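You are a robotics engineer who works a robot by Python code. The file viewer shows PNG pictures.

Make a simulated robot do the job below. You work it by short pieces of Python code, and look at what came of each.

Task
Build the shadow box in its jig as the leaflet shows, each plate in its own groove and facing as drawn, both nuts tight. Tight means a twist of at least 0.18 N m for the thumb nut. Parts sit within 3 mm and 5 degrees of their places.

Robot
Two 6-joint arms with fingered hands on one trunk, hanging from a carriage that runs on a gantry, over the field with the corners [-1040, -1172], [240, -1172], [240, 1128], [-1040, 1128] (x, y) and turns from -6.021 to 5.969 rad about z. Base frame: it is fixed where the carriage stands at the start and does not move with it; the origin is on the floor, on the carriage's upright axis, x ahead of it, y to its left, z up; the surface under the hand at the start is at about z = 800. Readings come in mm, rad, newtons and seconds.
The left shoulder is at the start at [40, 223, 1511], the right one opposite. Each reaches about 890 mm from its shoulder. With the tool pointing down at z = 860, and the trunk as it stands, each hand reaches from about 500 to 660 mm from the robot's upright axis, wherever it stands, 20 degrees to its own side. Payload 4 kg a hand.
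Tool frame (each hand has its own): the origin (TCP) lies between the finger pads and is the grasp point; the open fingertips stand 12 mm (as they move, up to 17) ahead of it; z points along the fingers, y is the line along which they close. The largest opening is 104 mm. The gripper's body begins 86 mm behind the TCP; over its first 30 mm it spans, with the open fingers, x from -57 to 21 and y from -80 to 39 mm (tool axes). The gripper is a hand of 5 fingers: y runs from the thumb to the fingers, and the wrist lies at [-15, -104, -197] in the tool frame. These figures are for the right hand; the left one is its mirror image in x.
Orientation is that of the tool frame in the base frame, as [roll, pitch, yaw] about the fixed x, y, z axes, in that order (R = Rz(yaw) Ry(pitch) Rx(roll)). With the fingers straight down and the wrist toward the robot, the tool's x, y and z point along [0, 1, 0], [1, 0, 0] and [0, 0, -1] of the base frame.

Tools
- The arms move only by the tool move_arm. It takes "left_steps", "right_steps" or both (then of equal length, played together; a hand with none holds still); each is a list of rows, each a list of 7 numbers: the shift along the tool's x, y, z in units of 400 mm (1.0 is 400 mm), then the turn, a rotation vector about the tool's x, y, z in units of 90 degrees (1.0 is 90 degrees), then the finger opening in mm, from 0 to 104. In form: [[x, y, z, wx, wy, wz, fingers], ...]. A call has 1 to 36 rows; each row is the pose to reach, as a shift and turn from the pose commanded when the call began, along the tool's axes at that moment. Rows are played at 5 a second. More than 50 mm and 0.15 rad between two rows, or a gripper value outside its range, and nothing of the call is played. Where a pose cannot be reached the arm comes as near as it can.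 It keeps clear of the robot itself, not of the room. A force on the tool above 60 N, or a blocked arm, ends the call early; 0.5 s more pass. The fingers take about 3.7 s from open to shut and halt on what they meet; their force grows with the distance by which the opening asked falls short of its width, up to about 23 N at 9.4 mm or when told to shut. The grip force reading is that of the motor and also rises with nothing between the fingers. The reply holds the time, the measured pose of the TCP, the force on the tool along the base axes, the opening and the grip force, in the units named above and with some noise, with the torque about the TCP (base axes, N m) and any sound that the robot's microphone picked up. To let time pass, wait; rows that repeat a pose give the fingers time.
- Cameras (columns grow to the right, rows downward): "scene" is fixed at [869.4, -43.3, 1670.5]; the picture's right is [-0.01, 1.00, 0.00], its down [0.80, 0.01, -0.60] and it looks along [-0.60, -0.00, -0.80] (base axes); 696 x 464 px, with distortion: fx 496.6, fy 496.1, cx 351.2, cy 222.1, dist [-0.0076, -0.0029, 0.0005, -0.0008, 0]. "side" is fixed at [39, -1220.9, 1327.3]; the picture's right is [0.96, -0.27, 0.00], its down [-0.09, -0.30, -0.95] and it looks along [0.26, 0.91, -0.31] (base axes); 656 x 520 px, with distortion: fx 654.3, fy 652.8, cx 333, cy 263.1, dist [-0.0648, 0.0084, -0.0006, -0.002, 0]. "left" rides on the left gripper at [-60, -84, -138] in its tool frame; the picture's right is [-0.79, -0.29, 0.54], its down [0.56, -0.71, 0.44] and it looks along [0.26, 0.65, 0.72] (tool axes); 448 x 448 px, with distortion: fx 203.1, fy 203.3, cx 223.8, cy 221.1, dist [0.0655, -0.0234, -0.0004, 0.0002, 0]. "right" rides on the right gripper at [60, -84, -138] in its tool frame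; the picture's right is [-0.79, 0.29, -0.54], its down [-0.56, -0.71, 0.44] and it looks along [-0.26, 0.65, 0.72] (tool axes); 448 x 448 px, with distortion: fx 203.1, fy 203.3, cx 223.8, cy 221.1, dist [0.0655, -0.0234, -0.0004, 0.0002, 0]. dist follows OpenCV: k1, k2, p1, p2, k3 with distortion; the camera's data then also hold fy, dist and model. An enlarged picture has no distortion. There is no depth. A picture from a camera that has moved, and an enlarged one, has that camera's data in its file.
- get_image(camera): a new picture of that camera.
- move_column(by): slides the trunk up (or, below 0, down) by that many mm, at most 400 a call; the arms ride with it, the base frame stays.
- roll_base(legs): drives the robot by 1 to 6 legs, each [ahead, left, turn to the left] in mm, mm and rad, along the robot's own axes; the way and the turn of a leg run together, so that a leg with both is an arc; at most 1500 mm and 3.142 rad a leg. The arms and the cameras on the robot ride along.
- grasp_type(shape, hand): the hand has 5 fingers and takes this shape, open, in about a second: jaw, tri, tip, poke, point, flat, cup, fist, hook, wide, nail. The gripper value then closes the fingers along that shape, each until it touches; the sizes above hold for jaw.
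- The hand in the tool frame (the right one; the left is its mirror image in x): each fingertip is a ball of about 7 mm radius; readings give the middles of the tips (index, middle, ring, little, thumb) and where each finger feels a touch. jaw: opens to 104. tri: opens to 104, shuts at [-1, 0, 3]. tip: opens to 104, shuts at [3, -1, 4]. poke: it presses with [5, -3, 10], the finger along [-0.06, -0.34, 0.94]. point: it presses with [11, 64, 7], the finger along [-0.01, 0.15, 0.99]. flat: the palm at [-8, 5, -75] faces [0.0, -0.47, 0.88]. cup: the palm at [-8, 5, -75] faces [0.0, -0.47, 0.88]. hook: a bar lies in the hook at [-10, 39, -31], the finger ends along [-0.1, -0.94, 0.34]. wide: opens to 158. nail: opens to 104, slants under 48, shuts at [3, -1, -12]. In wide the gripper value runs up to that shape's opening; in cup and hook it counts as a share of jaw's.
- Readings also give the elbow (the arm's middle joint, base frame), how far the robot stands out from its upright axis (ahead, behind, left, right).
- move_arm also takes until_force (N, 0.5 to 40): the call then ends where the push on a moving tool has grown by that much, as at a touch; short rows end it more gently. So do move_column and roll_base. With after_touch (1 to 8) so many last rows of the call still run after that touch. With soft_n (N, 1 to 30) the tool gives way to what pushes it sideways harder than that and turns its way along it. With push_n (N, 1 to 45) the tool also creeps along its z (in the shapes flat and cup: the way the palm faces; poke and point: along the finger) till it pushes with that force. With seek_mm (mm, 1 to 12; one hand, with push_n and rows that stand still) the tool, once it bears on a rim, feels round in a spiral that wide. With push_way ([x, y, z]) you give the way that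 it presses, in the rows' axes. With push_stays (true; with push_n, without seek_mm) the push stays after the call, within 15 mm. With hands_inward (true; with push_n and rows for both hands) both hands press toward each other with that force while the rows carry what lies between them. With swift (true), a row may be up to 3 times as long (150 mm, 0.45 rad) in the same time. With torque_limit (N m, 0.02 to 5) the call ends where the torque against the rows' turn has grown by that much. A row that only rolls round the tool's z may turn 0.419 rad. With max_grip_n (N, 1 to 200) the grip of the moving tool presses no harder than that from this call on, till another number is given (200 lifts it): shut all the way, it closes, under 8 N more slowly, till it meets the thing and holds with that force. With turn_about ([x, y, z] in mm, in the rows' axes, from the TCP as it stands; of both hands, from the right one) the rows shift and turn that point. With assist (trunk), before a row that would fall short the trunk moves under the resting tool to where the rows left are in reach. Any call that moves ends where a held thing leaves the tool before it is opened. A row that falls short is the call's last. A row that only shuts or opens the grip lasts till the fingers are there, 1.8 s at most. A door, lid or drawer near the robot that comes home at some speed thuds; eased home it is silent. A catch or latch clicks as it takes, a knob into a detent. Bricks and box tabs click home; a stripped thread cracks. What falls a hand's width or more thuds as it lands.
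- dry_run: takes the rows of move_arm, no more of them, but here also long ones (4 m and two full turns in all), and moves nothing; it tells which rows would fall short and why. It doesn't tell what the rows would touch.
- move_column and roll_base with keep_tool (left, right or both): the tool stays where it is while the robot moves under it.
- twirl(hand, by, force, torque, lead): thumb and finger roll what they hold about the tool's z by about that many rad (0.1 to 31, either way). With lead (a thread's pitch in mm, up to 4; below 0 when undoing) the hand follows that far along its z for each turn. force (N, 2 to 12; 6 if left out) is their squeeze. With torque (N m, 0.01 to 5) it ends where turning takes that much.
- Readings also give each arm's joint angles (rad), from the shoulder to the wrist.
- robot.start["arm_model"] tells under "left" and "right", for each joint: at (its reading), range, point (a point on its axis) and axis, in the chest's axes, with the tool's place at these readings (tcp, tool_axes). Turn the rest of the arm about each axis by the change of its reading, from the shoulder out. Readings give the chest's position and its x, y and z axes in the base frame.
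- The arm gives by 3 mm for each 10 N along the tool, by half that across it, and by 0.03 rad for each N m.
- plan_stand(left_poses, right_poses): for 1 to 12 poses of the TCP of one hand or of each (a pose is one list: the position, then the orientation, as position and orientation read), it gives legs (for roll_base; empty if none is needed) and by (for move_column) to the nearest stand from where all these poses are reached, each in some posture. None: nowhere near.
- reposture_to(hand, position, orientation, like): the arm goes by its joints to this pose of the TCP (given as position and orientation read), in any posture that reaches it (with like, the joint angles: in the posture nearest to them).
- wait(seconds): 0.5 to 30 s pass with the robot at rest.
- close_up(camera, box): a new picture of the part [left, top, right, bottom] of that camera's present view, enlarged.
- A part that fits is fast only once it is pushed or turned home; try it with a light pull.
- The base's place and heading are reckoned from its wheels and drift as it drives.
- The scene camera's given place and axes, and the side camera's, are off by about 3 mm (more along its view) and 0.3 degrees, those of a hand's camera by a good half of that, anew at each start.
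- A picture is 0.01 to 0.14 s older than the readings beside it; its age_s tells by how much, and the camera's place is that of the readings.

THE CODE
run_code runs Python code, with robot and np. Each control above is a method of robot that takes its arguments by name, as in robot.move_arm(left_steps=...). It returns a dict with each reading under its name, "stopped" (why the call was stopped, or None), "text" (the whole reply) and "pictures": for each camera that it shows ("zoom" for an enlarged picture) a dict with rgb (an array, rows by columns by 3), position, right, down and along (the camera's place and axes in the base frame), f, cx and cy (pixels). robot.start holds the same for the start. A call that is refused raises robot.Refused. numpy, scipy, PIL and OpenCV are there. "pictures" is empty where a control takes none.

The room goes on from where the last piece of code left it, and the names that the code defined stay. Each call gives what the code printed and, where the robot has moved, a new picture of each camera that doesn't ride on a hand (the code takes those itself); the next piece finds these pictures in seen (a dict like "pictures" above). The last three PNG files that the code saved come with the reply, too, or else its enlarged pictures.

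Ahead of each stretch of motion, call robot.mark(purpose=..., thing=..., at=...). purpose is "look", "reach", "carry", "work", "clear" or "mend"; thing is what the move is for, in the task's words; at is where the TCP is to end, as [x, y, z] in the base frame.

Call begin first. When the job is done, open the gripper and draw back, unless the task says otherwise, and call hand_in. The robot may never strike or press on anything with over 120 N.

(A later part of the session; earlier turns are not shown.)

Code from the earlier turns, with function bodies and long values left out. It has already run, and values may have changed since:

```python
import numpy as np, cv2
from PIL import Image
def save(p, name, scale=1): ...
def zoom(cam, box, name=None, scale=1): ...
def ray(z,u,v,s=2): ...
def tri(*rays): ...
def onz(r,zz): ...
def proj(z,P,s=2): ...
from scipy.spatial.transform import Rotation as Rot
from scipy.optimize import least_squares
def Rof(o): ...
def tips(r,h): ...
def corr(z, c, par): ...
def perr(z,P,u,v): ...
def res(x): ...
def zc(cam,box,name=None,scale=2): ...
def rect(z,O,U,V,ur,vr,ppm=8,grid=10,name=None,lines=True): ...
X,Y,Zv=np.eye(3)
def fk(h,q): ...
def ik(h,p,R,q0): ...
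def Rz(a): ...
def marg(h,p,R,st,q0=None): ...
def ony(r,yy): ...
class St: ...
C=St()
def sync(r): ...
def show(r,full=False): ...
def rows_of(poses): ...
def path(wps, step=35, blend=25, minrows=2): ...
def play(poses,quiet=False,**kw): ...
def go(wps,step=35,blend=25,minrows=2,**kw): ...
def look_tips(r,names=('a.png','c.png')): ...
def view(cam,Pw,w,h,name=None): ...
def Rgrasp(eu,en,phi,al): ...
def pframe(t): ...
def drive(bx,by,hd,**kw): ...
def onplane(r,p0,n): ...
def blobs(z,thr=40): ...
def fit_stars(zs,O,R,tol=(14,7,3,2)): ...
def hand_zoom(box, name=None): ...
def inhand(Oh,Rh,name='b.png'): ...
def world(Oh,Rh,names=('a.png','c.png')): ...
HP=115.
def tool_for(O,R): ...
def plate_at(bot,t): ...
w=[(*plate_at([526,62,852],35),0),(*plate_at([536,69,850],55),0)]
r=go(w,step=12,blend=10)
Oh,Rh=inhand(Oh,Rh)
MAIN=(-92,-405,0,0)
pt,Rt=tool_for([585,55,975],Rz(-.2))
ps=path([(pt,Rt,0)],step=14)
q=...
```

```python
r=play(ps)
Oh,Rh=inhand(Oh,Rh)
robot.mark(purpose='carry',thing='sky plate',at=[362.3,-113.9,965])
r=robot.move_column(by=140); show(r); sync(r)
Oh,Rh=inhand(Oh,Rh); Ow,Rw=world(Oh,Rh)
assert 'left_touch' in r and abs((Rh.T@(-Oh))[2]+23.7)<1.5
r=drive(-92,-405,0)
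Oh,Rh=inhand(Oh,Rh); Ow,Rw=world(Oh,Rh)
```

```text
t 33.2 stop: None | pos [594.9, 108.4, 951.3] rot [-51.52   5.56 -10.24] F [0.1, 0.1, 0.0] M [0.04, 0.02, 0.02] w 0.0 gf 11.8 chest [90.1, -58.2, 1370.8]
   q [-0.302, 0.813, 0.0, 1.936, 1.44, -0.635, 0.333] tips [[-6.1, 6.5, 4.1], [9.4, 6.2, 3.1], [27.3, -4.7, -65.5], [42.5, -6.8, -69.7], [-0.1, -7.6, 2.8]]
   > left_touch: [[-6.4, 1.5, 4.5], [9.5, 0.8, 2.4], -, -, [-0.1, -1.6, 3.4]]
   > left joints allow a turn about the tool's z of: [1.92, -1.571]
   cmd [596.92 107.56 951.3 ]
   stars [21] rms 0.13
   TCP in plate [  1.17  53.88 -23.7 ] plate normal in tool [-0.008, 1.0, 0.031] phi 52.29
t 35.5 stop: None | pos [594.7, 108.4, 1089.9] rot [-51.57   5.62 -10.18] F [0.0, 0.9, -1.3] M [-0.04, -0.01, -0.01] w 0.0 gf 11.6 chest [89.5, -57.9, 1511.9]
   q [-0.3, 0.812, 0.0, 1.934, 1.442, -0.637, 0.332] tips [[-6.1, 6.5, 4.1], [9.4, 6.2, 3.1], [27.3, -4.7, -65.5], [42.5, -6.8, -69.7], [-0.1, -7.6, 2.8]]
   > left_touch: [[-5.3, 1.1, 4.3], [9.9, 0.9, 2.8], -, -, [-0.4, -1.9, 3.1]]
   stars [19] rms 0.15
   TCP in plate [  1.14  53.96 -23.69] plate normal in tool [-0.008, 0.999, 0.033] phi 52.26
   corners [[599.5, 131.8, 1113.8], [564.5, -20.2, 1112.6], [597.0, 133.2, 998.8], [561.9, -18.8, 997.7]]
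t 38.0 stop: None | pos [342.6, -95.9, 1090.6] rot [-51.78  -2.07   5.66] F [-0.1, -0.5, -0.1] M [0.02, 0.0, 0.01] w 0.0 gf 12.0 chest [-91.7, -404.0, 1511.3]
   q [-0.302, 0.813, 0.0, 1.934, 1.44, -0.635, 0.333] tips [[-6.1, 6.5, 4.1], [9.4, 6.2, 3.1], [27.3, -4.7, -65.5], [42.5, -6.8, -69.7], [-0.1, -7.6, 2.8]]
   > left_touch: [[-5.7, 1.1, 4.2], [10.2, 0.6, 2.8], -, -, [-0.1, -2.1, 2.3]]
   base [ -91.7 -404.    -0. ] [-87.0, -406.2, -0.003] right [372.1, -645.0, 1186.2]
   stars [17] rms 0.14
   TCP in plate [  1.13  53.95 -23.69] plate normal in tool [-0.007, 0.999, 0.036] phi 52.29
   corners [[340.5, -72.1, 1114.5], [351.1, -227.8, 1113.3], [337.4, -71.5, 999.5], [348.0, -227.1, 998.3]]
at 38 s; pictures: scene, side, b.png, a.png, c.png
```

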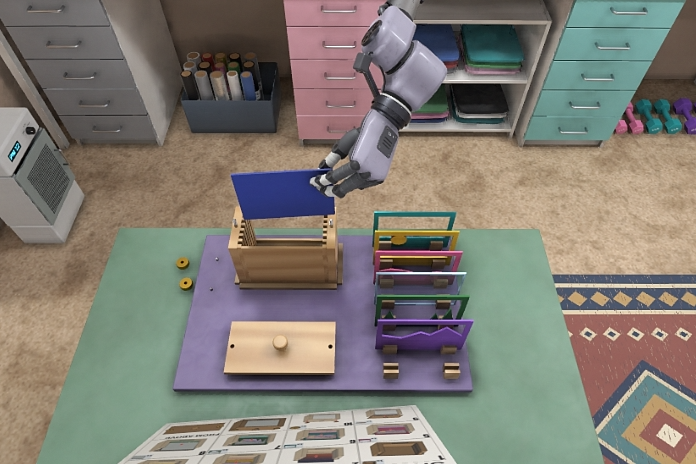

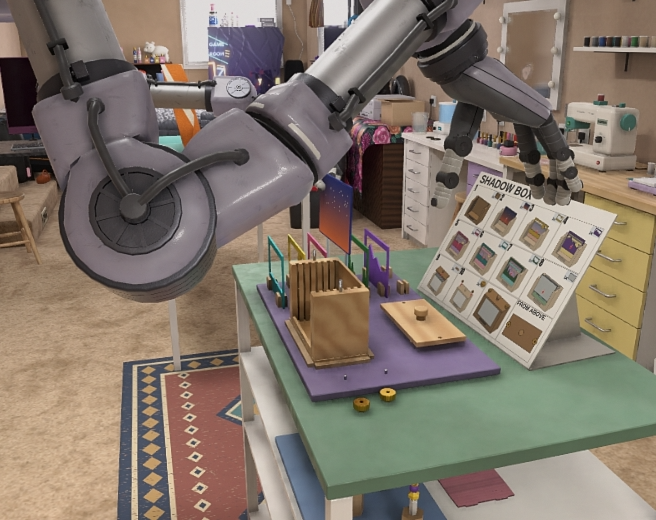

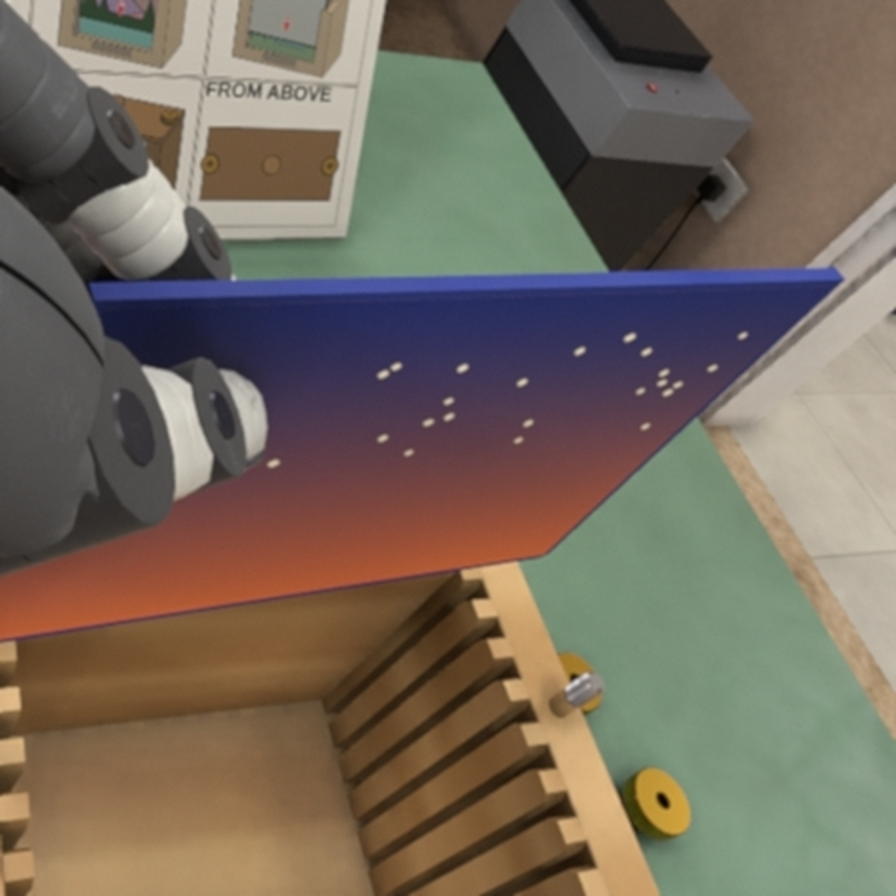

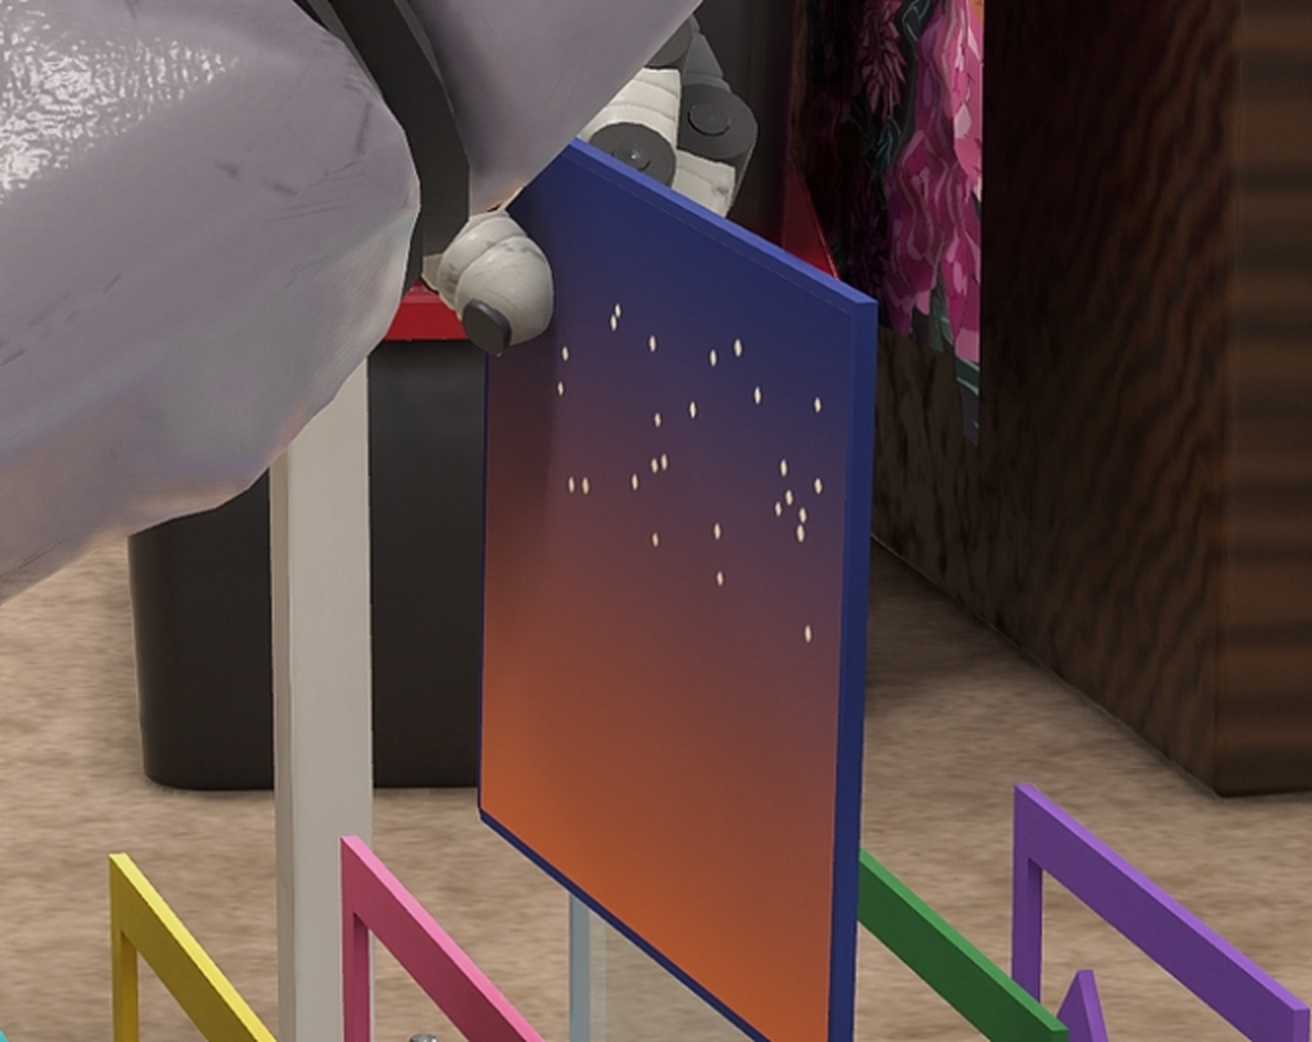

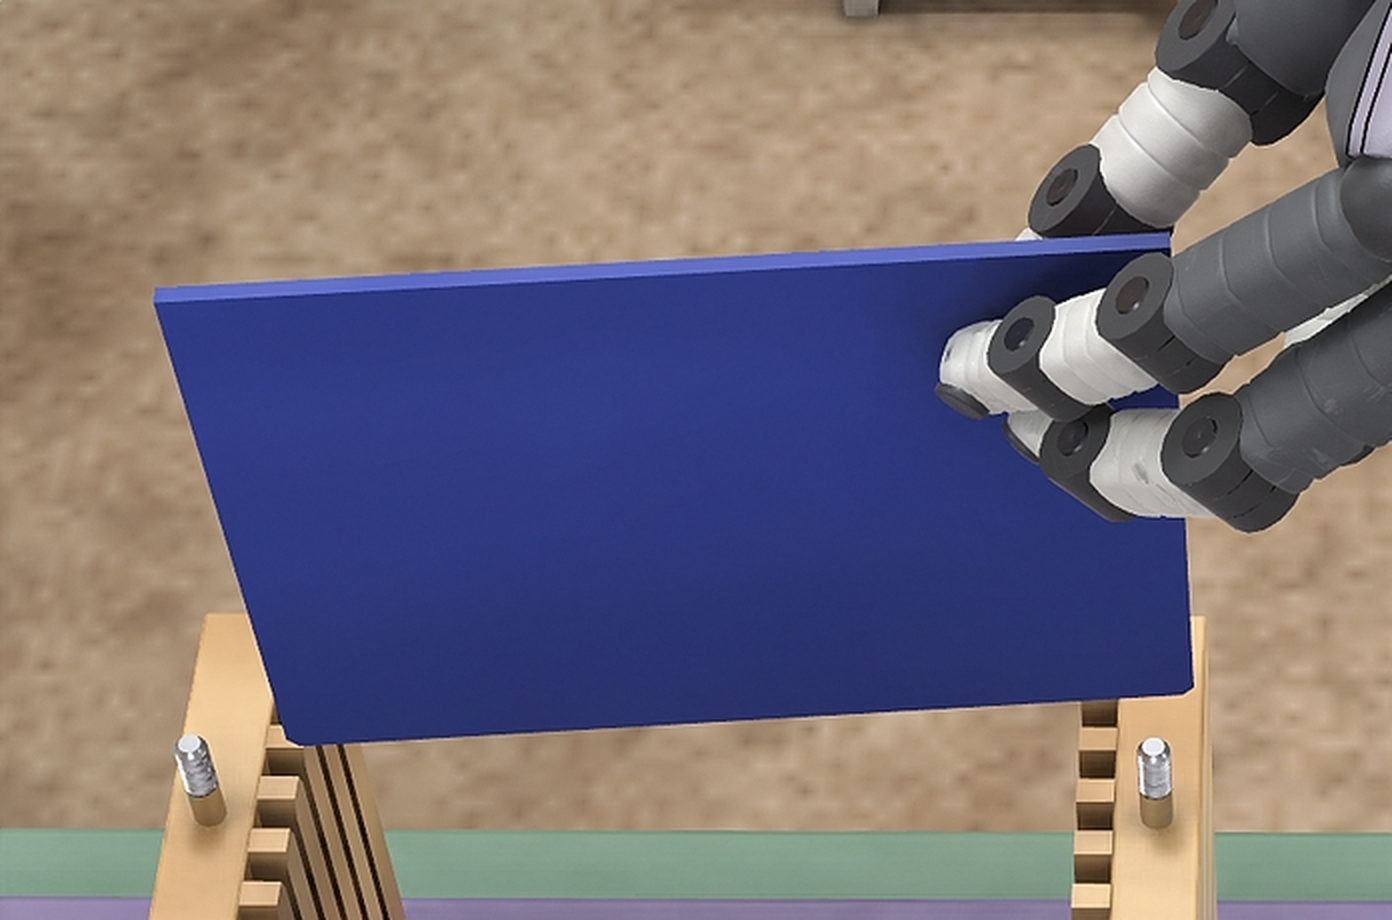

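```python
from scipy.ndimage import map_coordinates, gaussian_filter
def box_edges(lo,hi,trim=3,inner=False):
    E=[]
    for ax in range(3):
        a,b=[i for i in range(3) if i!=ax]
        for sa in (0,1):
            for sb in (0,1):
                p=np.zeros(3);p[a]=(lo,hi)[sa][a];p[b]=(lo,hi)[sb][b];q=p.copy();p[ax]=lo[ax]+trim;q[ax]=hi[ax]-trim
                if q[ax]-p[ax]>2: E.append((p,q,np.eye(3)[a]*(2*sa-1),np.eye(3)[b]*(2*sb-1)))
    return E
def plate_edges(t=3.2,W=156,H=115,window=False):
    E=box_edges([-t/2,-W/2,-H],[t/2,W/2,0])
    if window:
        for s in (-1,1):
            E.append((np.array([s*t/2,-55,-12]),np.array([s*t/2,64,-12]),s*X,-Zv))
            for k in (-1,1): E.append((np.array([s*t/2,k*69,-16]),np.array([s*t/2,k*69,-45]),s*X,-k*Y))
    return E
def samples(E,z,O,R,ds=2.5):
    cam=R.T@(z['position']-O); Pm=[];D=[]
    for p,q,n1,n2 in E:
        if (cam-p)@n1>0 or (cam-p)@n2>0:
            L=np.linalg.norm(q-p); n=max(2,int(L/ds)); Pm+=list(np.linspace(p,q,n)); D+=[(q-p)/L]*n
    return np.array(Pm),np.array(D)
def prep(z):
    if 'sm' not in z:
        im=cv2.cvtColor(np.asarray(z['rgb']).astype(np.uint8),cv2.COLOR_RGB2LAB).astype(np.float32)
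        z['sm']=[gaussian_filter(im[...,i],.7)*(1 if i==0 else 1.6) for i in range(3)]
def profile(z,u,nr,rng):
    s=np.arange(-rng-.5,rng+.51,.5); pts=u[:,None]+s[None,:,None]*nr[:,None]
    v=np.stack([map_coordinates(c,[pts[...,1],pts[...,0]],order=1,mode='nearest') for c in z['sm']],-1)
    return s[1:-1],np.linalg.norm(v[:,2:]-v[:,:-2],axis=2)
def fit_edges(zs,E,O,R,coarse=14,names=None,prior=None,verbose=True):
    O=np.array(O,float); O0,R0=O.copy(),R.copy(); cen=np.mean([(e[0]+e[1])/2 for e in E],0)
    def mv(x,O,R):
        R2=Rot.from_rotvec(x[3:]).as_matrix()@R; return O+x[:3]+(R-R2)@cen,R2
    def setup(z,O,R):
        Pm,D=samples(E,z,O,R); u=proj(z,O+Pm@R.T,1); d=proj(z,O+(Pm+D)@R.T,1)-u; d/=np.linalg.norm(d,axis=1)[:,None]
        h,w=z['rgb'].shape[:2]; ok=(u[:,0]>3)&(u[:,0]<w-4)&(u[:,1]>3)&(u[:,1]<h-4)
        return Pm[ok],u[ok],np.c_[-d[:,1],d[:,0]][ok]
    for z in zs: prep(z)
    if coarse:
        G=[];J=[]
        for z in zs:
            Pm,u,nr=setup(z,O,R); s,g=profile(z,u,nr,2*coarse); G.append(np.sqrt(np.minimum(g,20)))
            J.append(np.stack([((proj(z,(lambda o,r_:o+Pm@r_.T)(*mv(e,O,R)),1)-u)*nr).sum(1) for e in np.diag([1,1,1,.014,.014,.014])],1))
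        G=np.vstack(G);J=np.vstack(J); rg=np.random.default_rng(0); sc0=coarse/5.
        pop=rg.normal(size=(6000,6))*sc0*rg.uniform(.2,1,(6000,1))
        for sg,sp_ in ((3,.3),(2.5,.2),(2,.15),(1.5,.1),(1,.05),(1,.03)):
            Gs=gaussian_filter(G,(0,sg)); ii=np.clip(np.round((pop@J.T-s[0])*2).astype(int),0,len(s)-1)
            sc=Gs[np.arange(len(G))[None],ii].mean(1); top=pop[np.argsort(-sc)[:60]]
            pop=np.vstack([top,np.repeat(top,50,0)+rg.normal(size=(3000,6))*sp_*sc0])
        O,R=mv(top[0]*[1,1,1,.014,.014,.014],O,R)
    for rng in (2.5,2,1.5):
        M=[]
        for z in zs:
            Pm,u,nr=setup(z,O,R); s,g=profile(z,u,nr,rng); j=g.argmax(1); i=np.arange(len(j)); ok=(j>0)&(j<len(s)-1)&(g.max(1)>3); j=np.clip(j,1,len(s)-2)
            a,b,c_=g[i,j-1],g[i,j],g[i,j+1]; off=s[j]+.5*np.clip(.5*(a-c_)/(a-2*b+c_-1e-9),-1,1)
            M.append((z,Pm[ok],(u+off[:,None]*nr)[ok],nr[ok],len(ok)))
        def f(x):
            o,r_=mv(x,O,R); e=[((proj(z,o+Pm@r_.T,1)-u)*nr).sum(1) for z,Pm,u,nr,_ in M if len(Pm)]
            return np.concatenate(e+[x*[.1,.1,.1,7,7,7]])
        so=least_squares(f,np.zeros(6),loss='cauchy',f_scale=.5,x_scale=[1,1,1,.01,.01,.01]); O,R=mv(so.x,O,R)
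    if verbose: print('   edges',[(len(m[1]),m[4]) for m in M],'med px',round(np.median(abs(so.fun)),2),'shift',O-O0,'turn',np.degrees(Rot.from_matrix(R@R0.T).as_rotvec()))
    if names:
        for z,nm in zip(zs,names):
            if not nm: continue
            im=cv2.resize(np.asarray(z['rgb']).astype(np.uint8),None,fx=SC,fy=SC,interpolation=cv2.INTER_CUBIC)
            for u in proj(z,O+samples(E,z,O,R,4)[0]@R.T,SC): cv2.circle(im,(int(round(u[0])),int(round(u[1]))),1,(255,0,0),-1)
            Image.fromarray(im).save(nm)
    return O,R
SC=2
def corners(O,R): return np.array([O+R@np.array([0,a,b]) for a,b in((78,0),(-78,0),(78,-115),(-78,-115))])
def measure(O,R,E,names=('a.png','c.png'),coarse=14):
    c=O-62*R[:,2]; zs=[view('side',c,64,52),view('scene',c,72,48)]
    O,R=fit_edges(zs,E,O,R,coarse,names); print('   top',O,'rot',np.degrees(Rot.from_matrix(R).as_rotvec()),'corners',corners(O,R).round(1).tolist()); C.zs=zs
    return O,R
ES=plate_edges(); EW=plate_edges(window=True)
Ow,Rw=measure(Ow,Rw,ES)
for kw in [dict(t=3.0),dict(t=3.4),dict(H=114.5),dict(H=115.5),dict(W=155.6),dict(W=156.4)]:
    print(kw); fit_edges(C.zs,plate_edges(**kw),Ow,Rw,0)
```

```text
edges [(212, 309), (249, 266)] med px 0.13 shift [ 0.79 -0.5  -0.1 ] turn [-0.08 -0.13  0.16]
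   top [ 346.59 -150.44 1113.8 ] rot [0.3  1.4  4.08] corners [[341.0, -72.6, 1114.3], [352.1, -228.2, 1113.3], [338.2, -72.1, 999.3], [349.3, -227.7, 998.4]]
{'t': 3.0}
   edges [(224, 309), (248, 266)] med px 0.21 shift [-0.01 -0.01 -0.03] turn [-0.01 -0.03  0.02]
{'t': 3.4}
   edges [(213, 309), (248, 266)] med px 0.15 shift [ 0.   -0.    0.04] turn [ 0.    0.02 -0.04]
{'H': 114.5}
   edges [(172, 309), (250, 266)] med px 0.12 shift [ 0.02 -0.02  0.05] turn [ 0.05 -0.22 -0.08]
{'H': 115.5}
   edges [(225, 309), (250, 266)] med px 0.23 shift [ 0.04 -0.04  0.1 ] turn [ 0.01  0.05 -0.02]
{'W': 155.6}
   edges [(225, 306), (229, 263)] med px 0.12 shift [ 0.02 -0.23 -0.  ] turn [ 0.    0.   -0.02]
{'W': 156.4}
   edges [(211, 309), (252, 266)] med px 0.13 shift [-0.01  0.11  0.  ] turn [-0.01  0.   -0.03]
at 38 s; pictures: a.png, c.png
```

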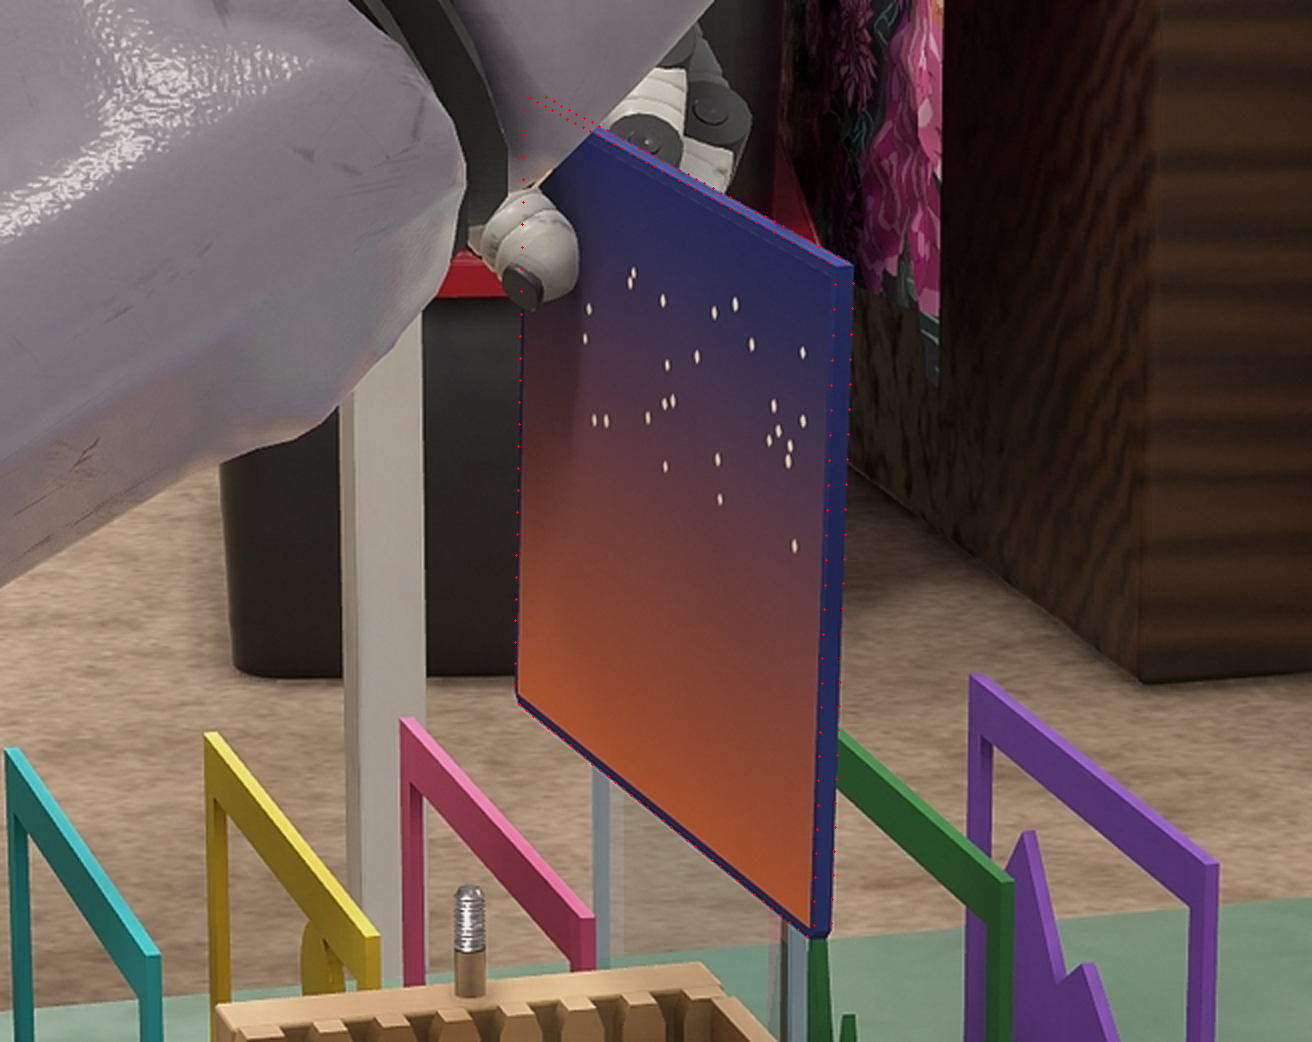

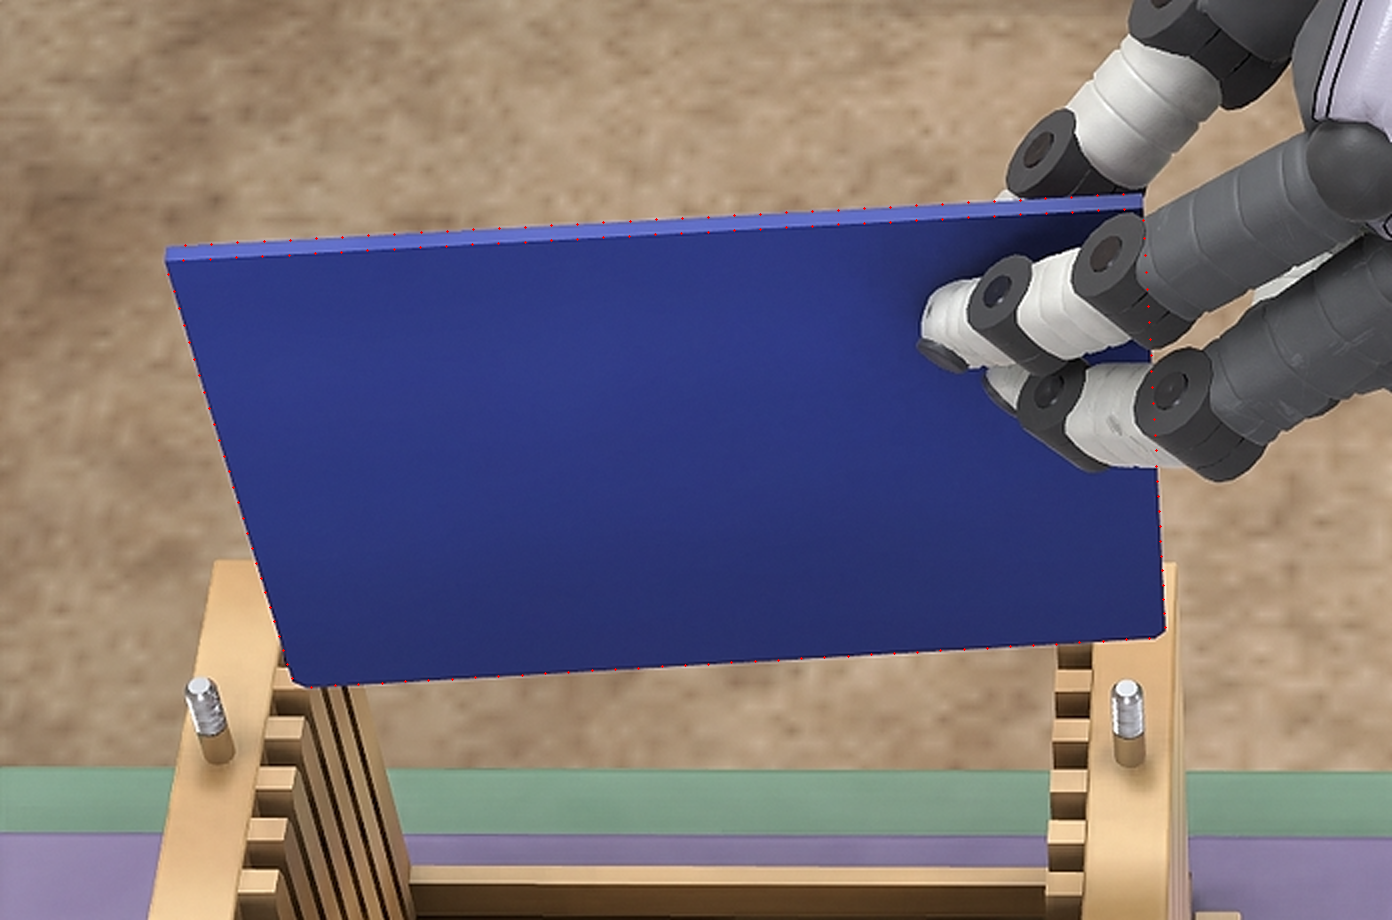

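```python
ES=plate_edges(3.3,155.9,114.8); EW=plate_edges(3.3,155.9,114.8,True)
RB=Rz(np.radians(-.08)); YB=-167.75; GX=[361.1-12*i for i in range(7)]
def grab_rel(O,R): C.Oh=C.R.T@(O-C.p); C.Rh=C.R.T@R
def tf(O,R): Rt=R@C.Rh.T; return np.array(O,float)-Rt@C.Oh,Rt
def pred(): return C.p+C.R@C.Oh,C.R@C.Rh
grab_rel(Ow,Rw)
r=go([(*tf([GX[0]-2,YB+1,1085],RB),0),(*tf([GX[0],YB,1064],RB),0)],step=16,blend=12)
Ow,Rw=measure(*pred(),ES)
Oh,Rh=inhand(Oh,Rh)
```

```text
t 40.3 stop: None | pos [361.4, -113.9, 1039.7] rot [-51.96  -1.6    1.32] F [-0.3, 0.7, 0.2] M [0.04, 0.01, 0.06] w 0.0 gf 11.6 chest [-91.9, -405.0, 1511.3]
   q [-0.141, 0.616, 0.0, 1.716, 1.477, -0.81, 0.058] tips [[-6.1, 6.5, 4.1], [9.4, 6.2, 3.1], [27.3, -4.7, -65.5], [42.5, -6.8, -69.7], [-0.1, -7.6, 2.8]]
   > left_touch: [[-5.7, 1.8, 4.3], [9.1, 0.9, 2.5], -, -, [0.4, -1.7, 3.1]]
   > left joints allow a turn about the tool's z of: [1.571, -1.745]
   cmd [ 361.65 -113.21 1040.48]
   edges [(258, 306), (254, 306)] med px 0.24 shift [ 0.36 -0.07 -0.73] turn [ 0.25  0.47 -0.56]
   top [ 361.46 -167.82 1063.27] rot [ 0.25  0.47 -0.64] corners [[362.3, -89.8, 1063.6], [360.6, -245.8, 1062.9], [361.4, -89.3, 948.6], [359.6, -245.3, 947.9]]
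   stars [20] rms 0.18
   TCP in plate [  0.97  54.09 -23.49] plate normal in tool [-0.007, 0.999, 0.048] phi 52.24
at 40 s; pictures: scene, side, a.png, c.png, b.png
```

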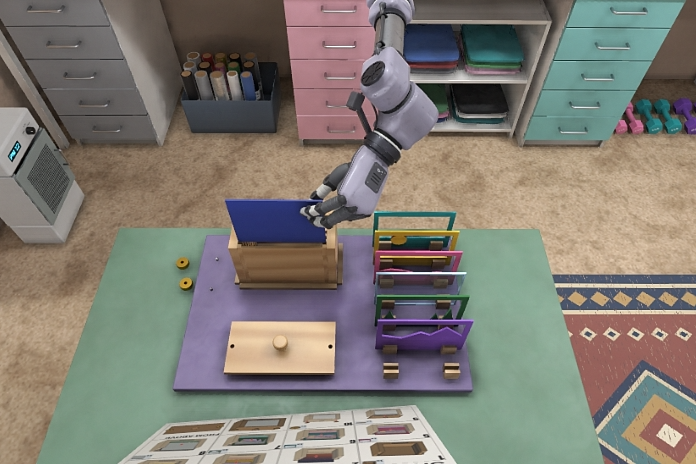

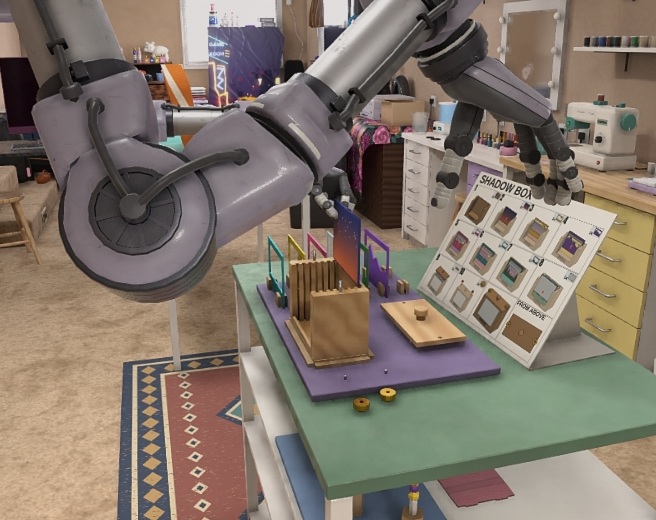

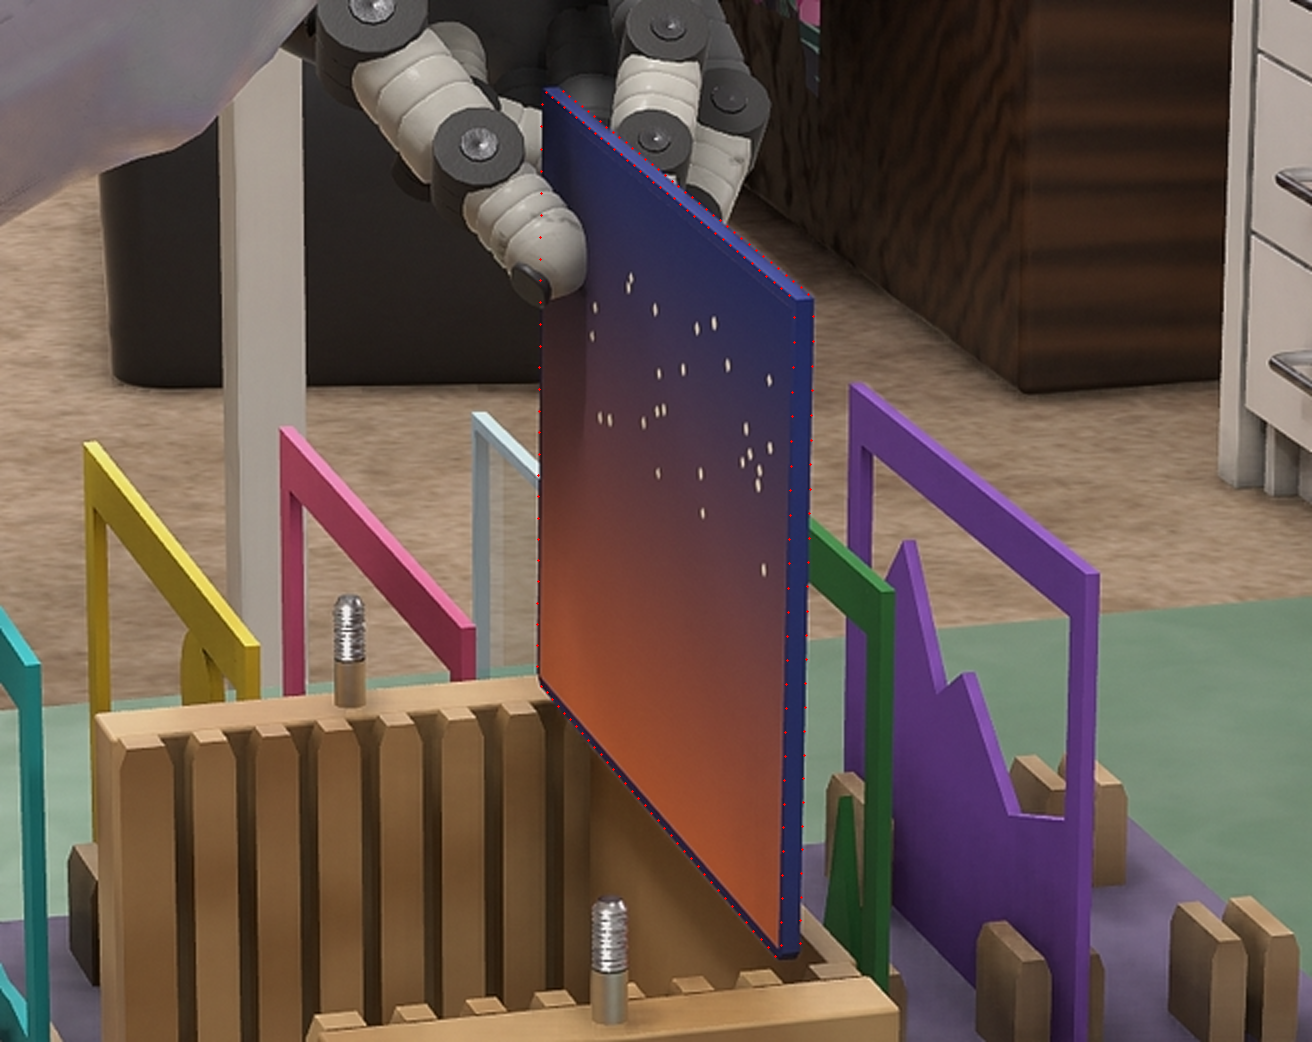

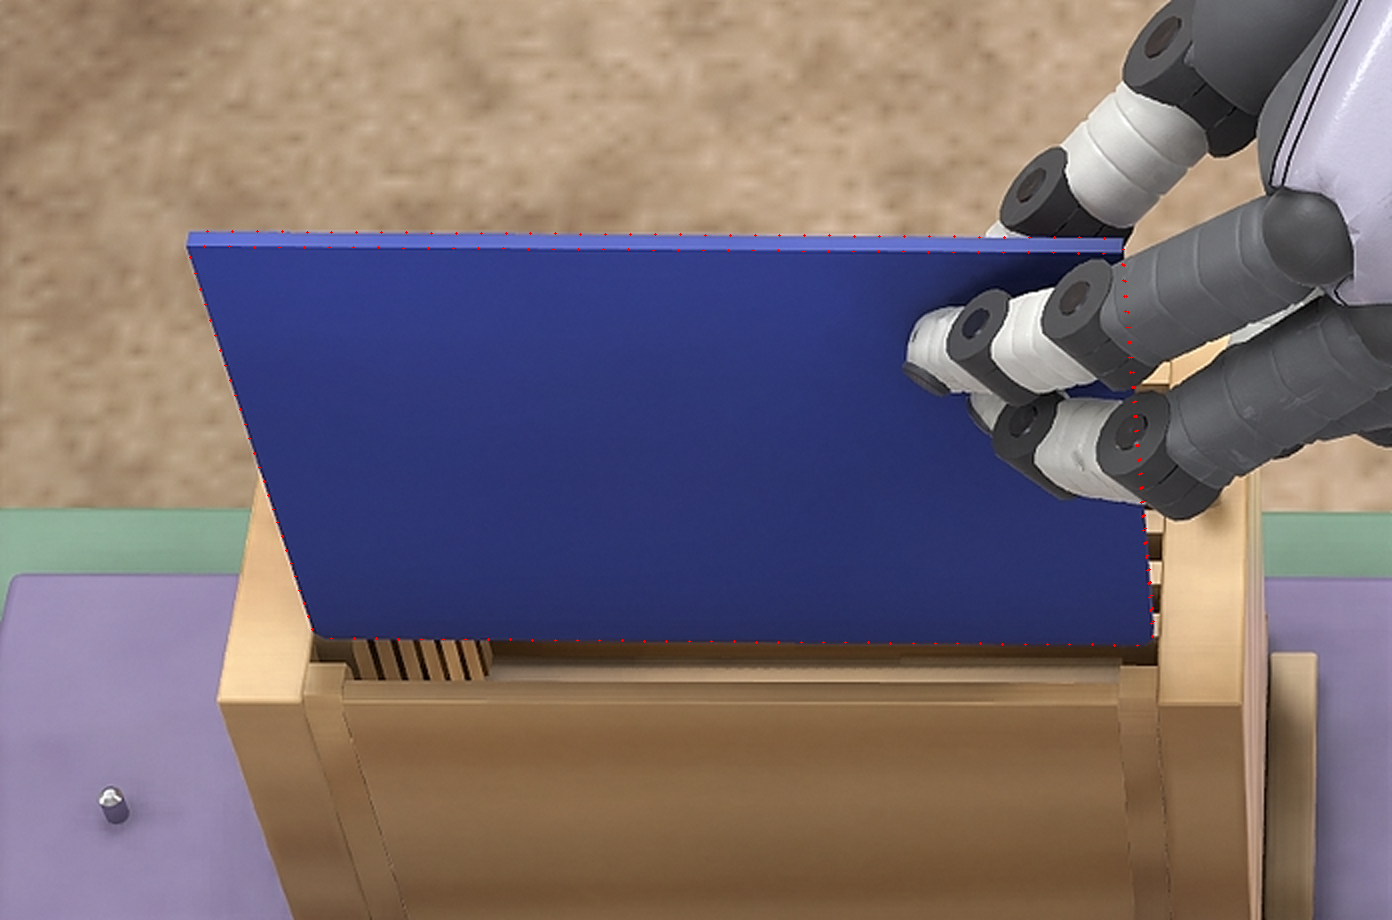

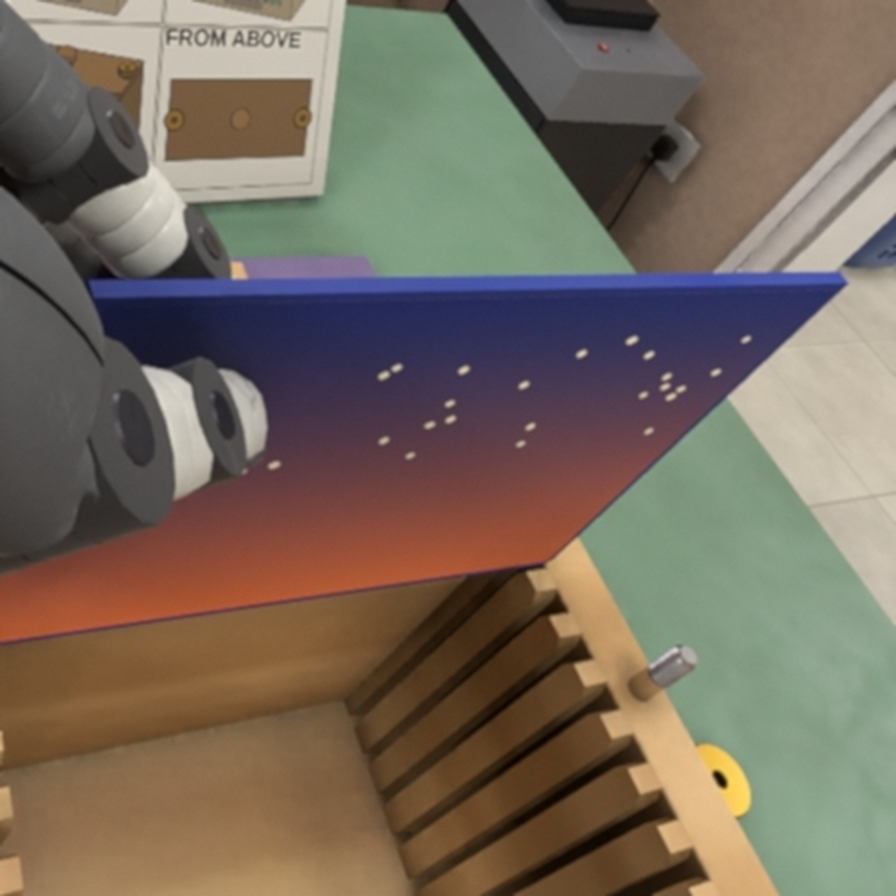

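```python
grab_rel(Ow,Rw)
def slide(gx,z0,z1,step=5):
    zs=[z0-1,z0-3.5]+list(np.linspace(z0-7,z1,int(np.ceil((z0-7-z1)/step))+1))
    return [(*tf([gx,YB,z],RB),0) for z in zs]
r=play(slide(GX[0],Ow[2],987),until_force=4)
Ow,Rw=measure(*pred(),ES,coarse=5)
Oh,Rh=inhand(Oh,Rh)
```

```text
t 44.1 stop: None | pos [362.1, -113.9, 962.3] rot [-52.35  -2.32   1.55] F [0.4, -0.2, 0.2] M [-0.01, 0.0, 0.04] w 0.0 gf 12.1 chest [-91.9, -405.0, 1511.3]
   q [-0.054, 0.497, 0.0, 1.419, 1.581, -0.834, -0.253] tips [[-6.1, 6.5, 4.1], [9.4, 6.2, 3.1], [27.3, -4.7, -65.5], [42.5, -6.8, -69.7], [0.6, -7.5, 2.9]]
   > left_touch: [[-5.8, 1.0, 3.5], [10.2, 1.1, 3.6], -, -, [-0.9, -2.1, 3.3]]
   > left joints allow a turn about the tool's z of: [0.698, -2.793]
   cmd [ 360.95 -113.24  963.97]
   edges [(171, 306), (159, 306)] med px 0.26 shift [-0.29 -0.44 -0.34] turn [ 0.03 -1.06 -0.02]
   top [ 360.81 -168.19  986.66] rot [ 0.03 -1.06 -0.1 ] corners [[360.9, -90.2, 986.7], [360.7, -246.2, 986.6], [363.1, -90.1, 871.7], [362.8, -246.1, 871.6]]
   stars [22] rms 0.2
   TCP in plate [  0.93  54.03 -23.34] plate normal in tool [-0.007, 0.999, 0.047] phi 52.46
at 44 s; pictures: scene, side, a.png, c.png, b.png
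```

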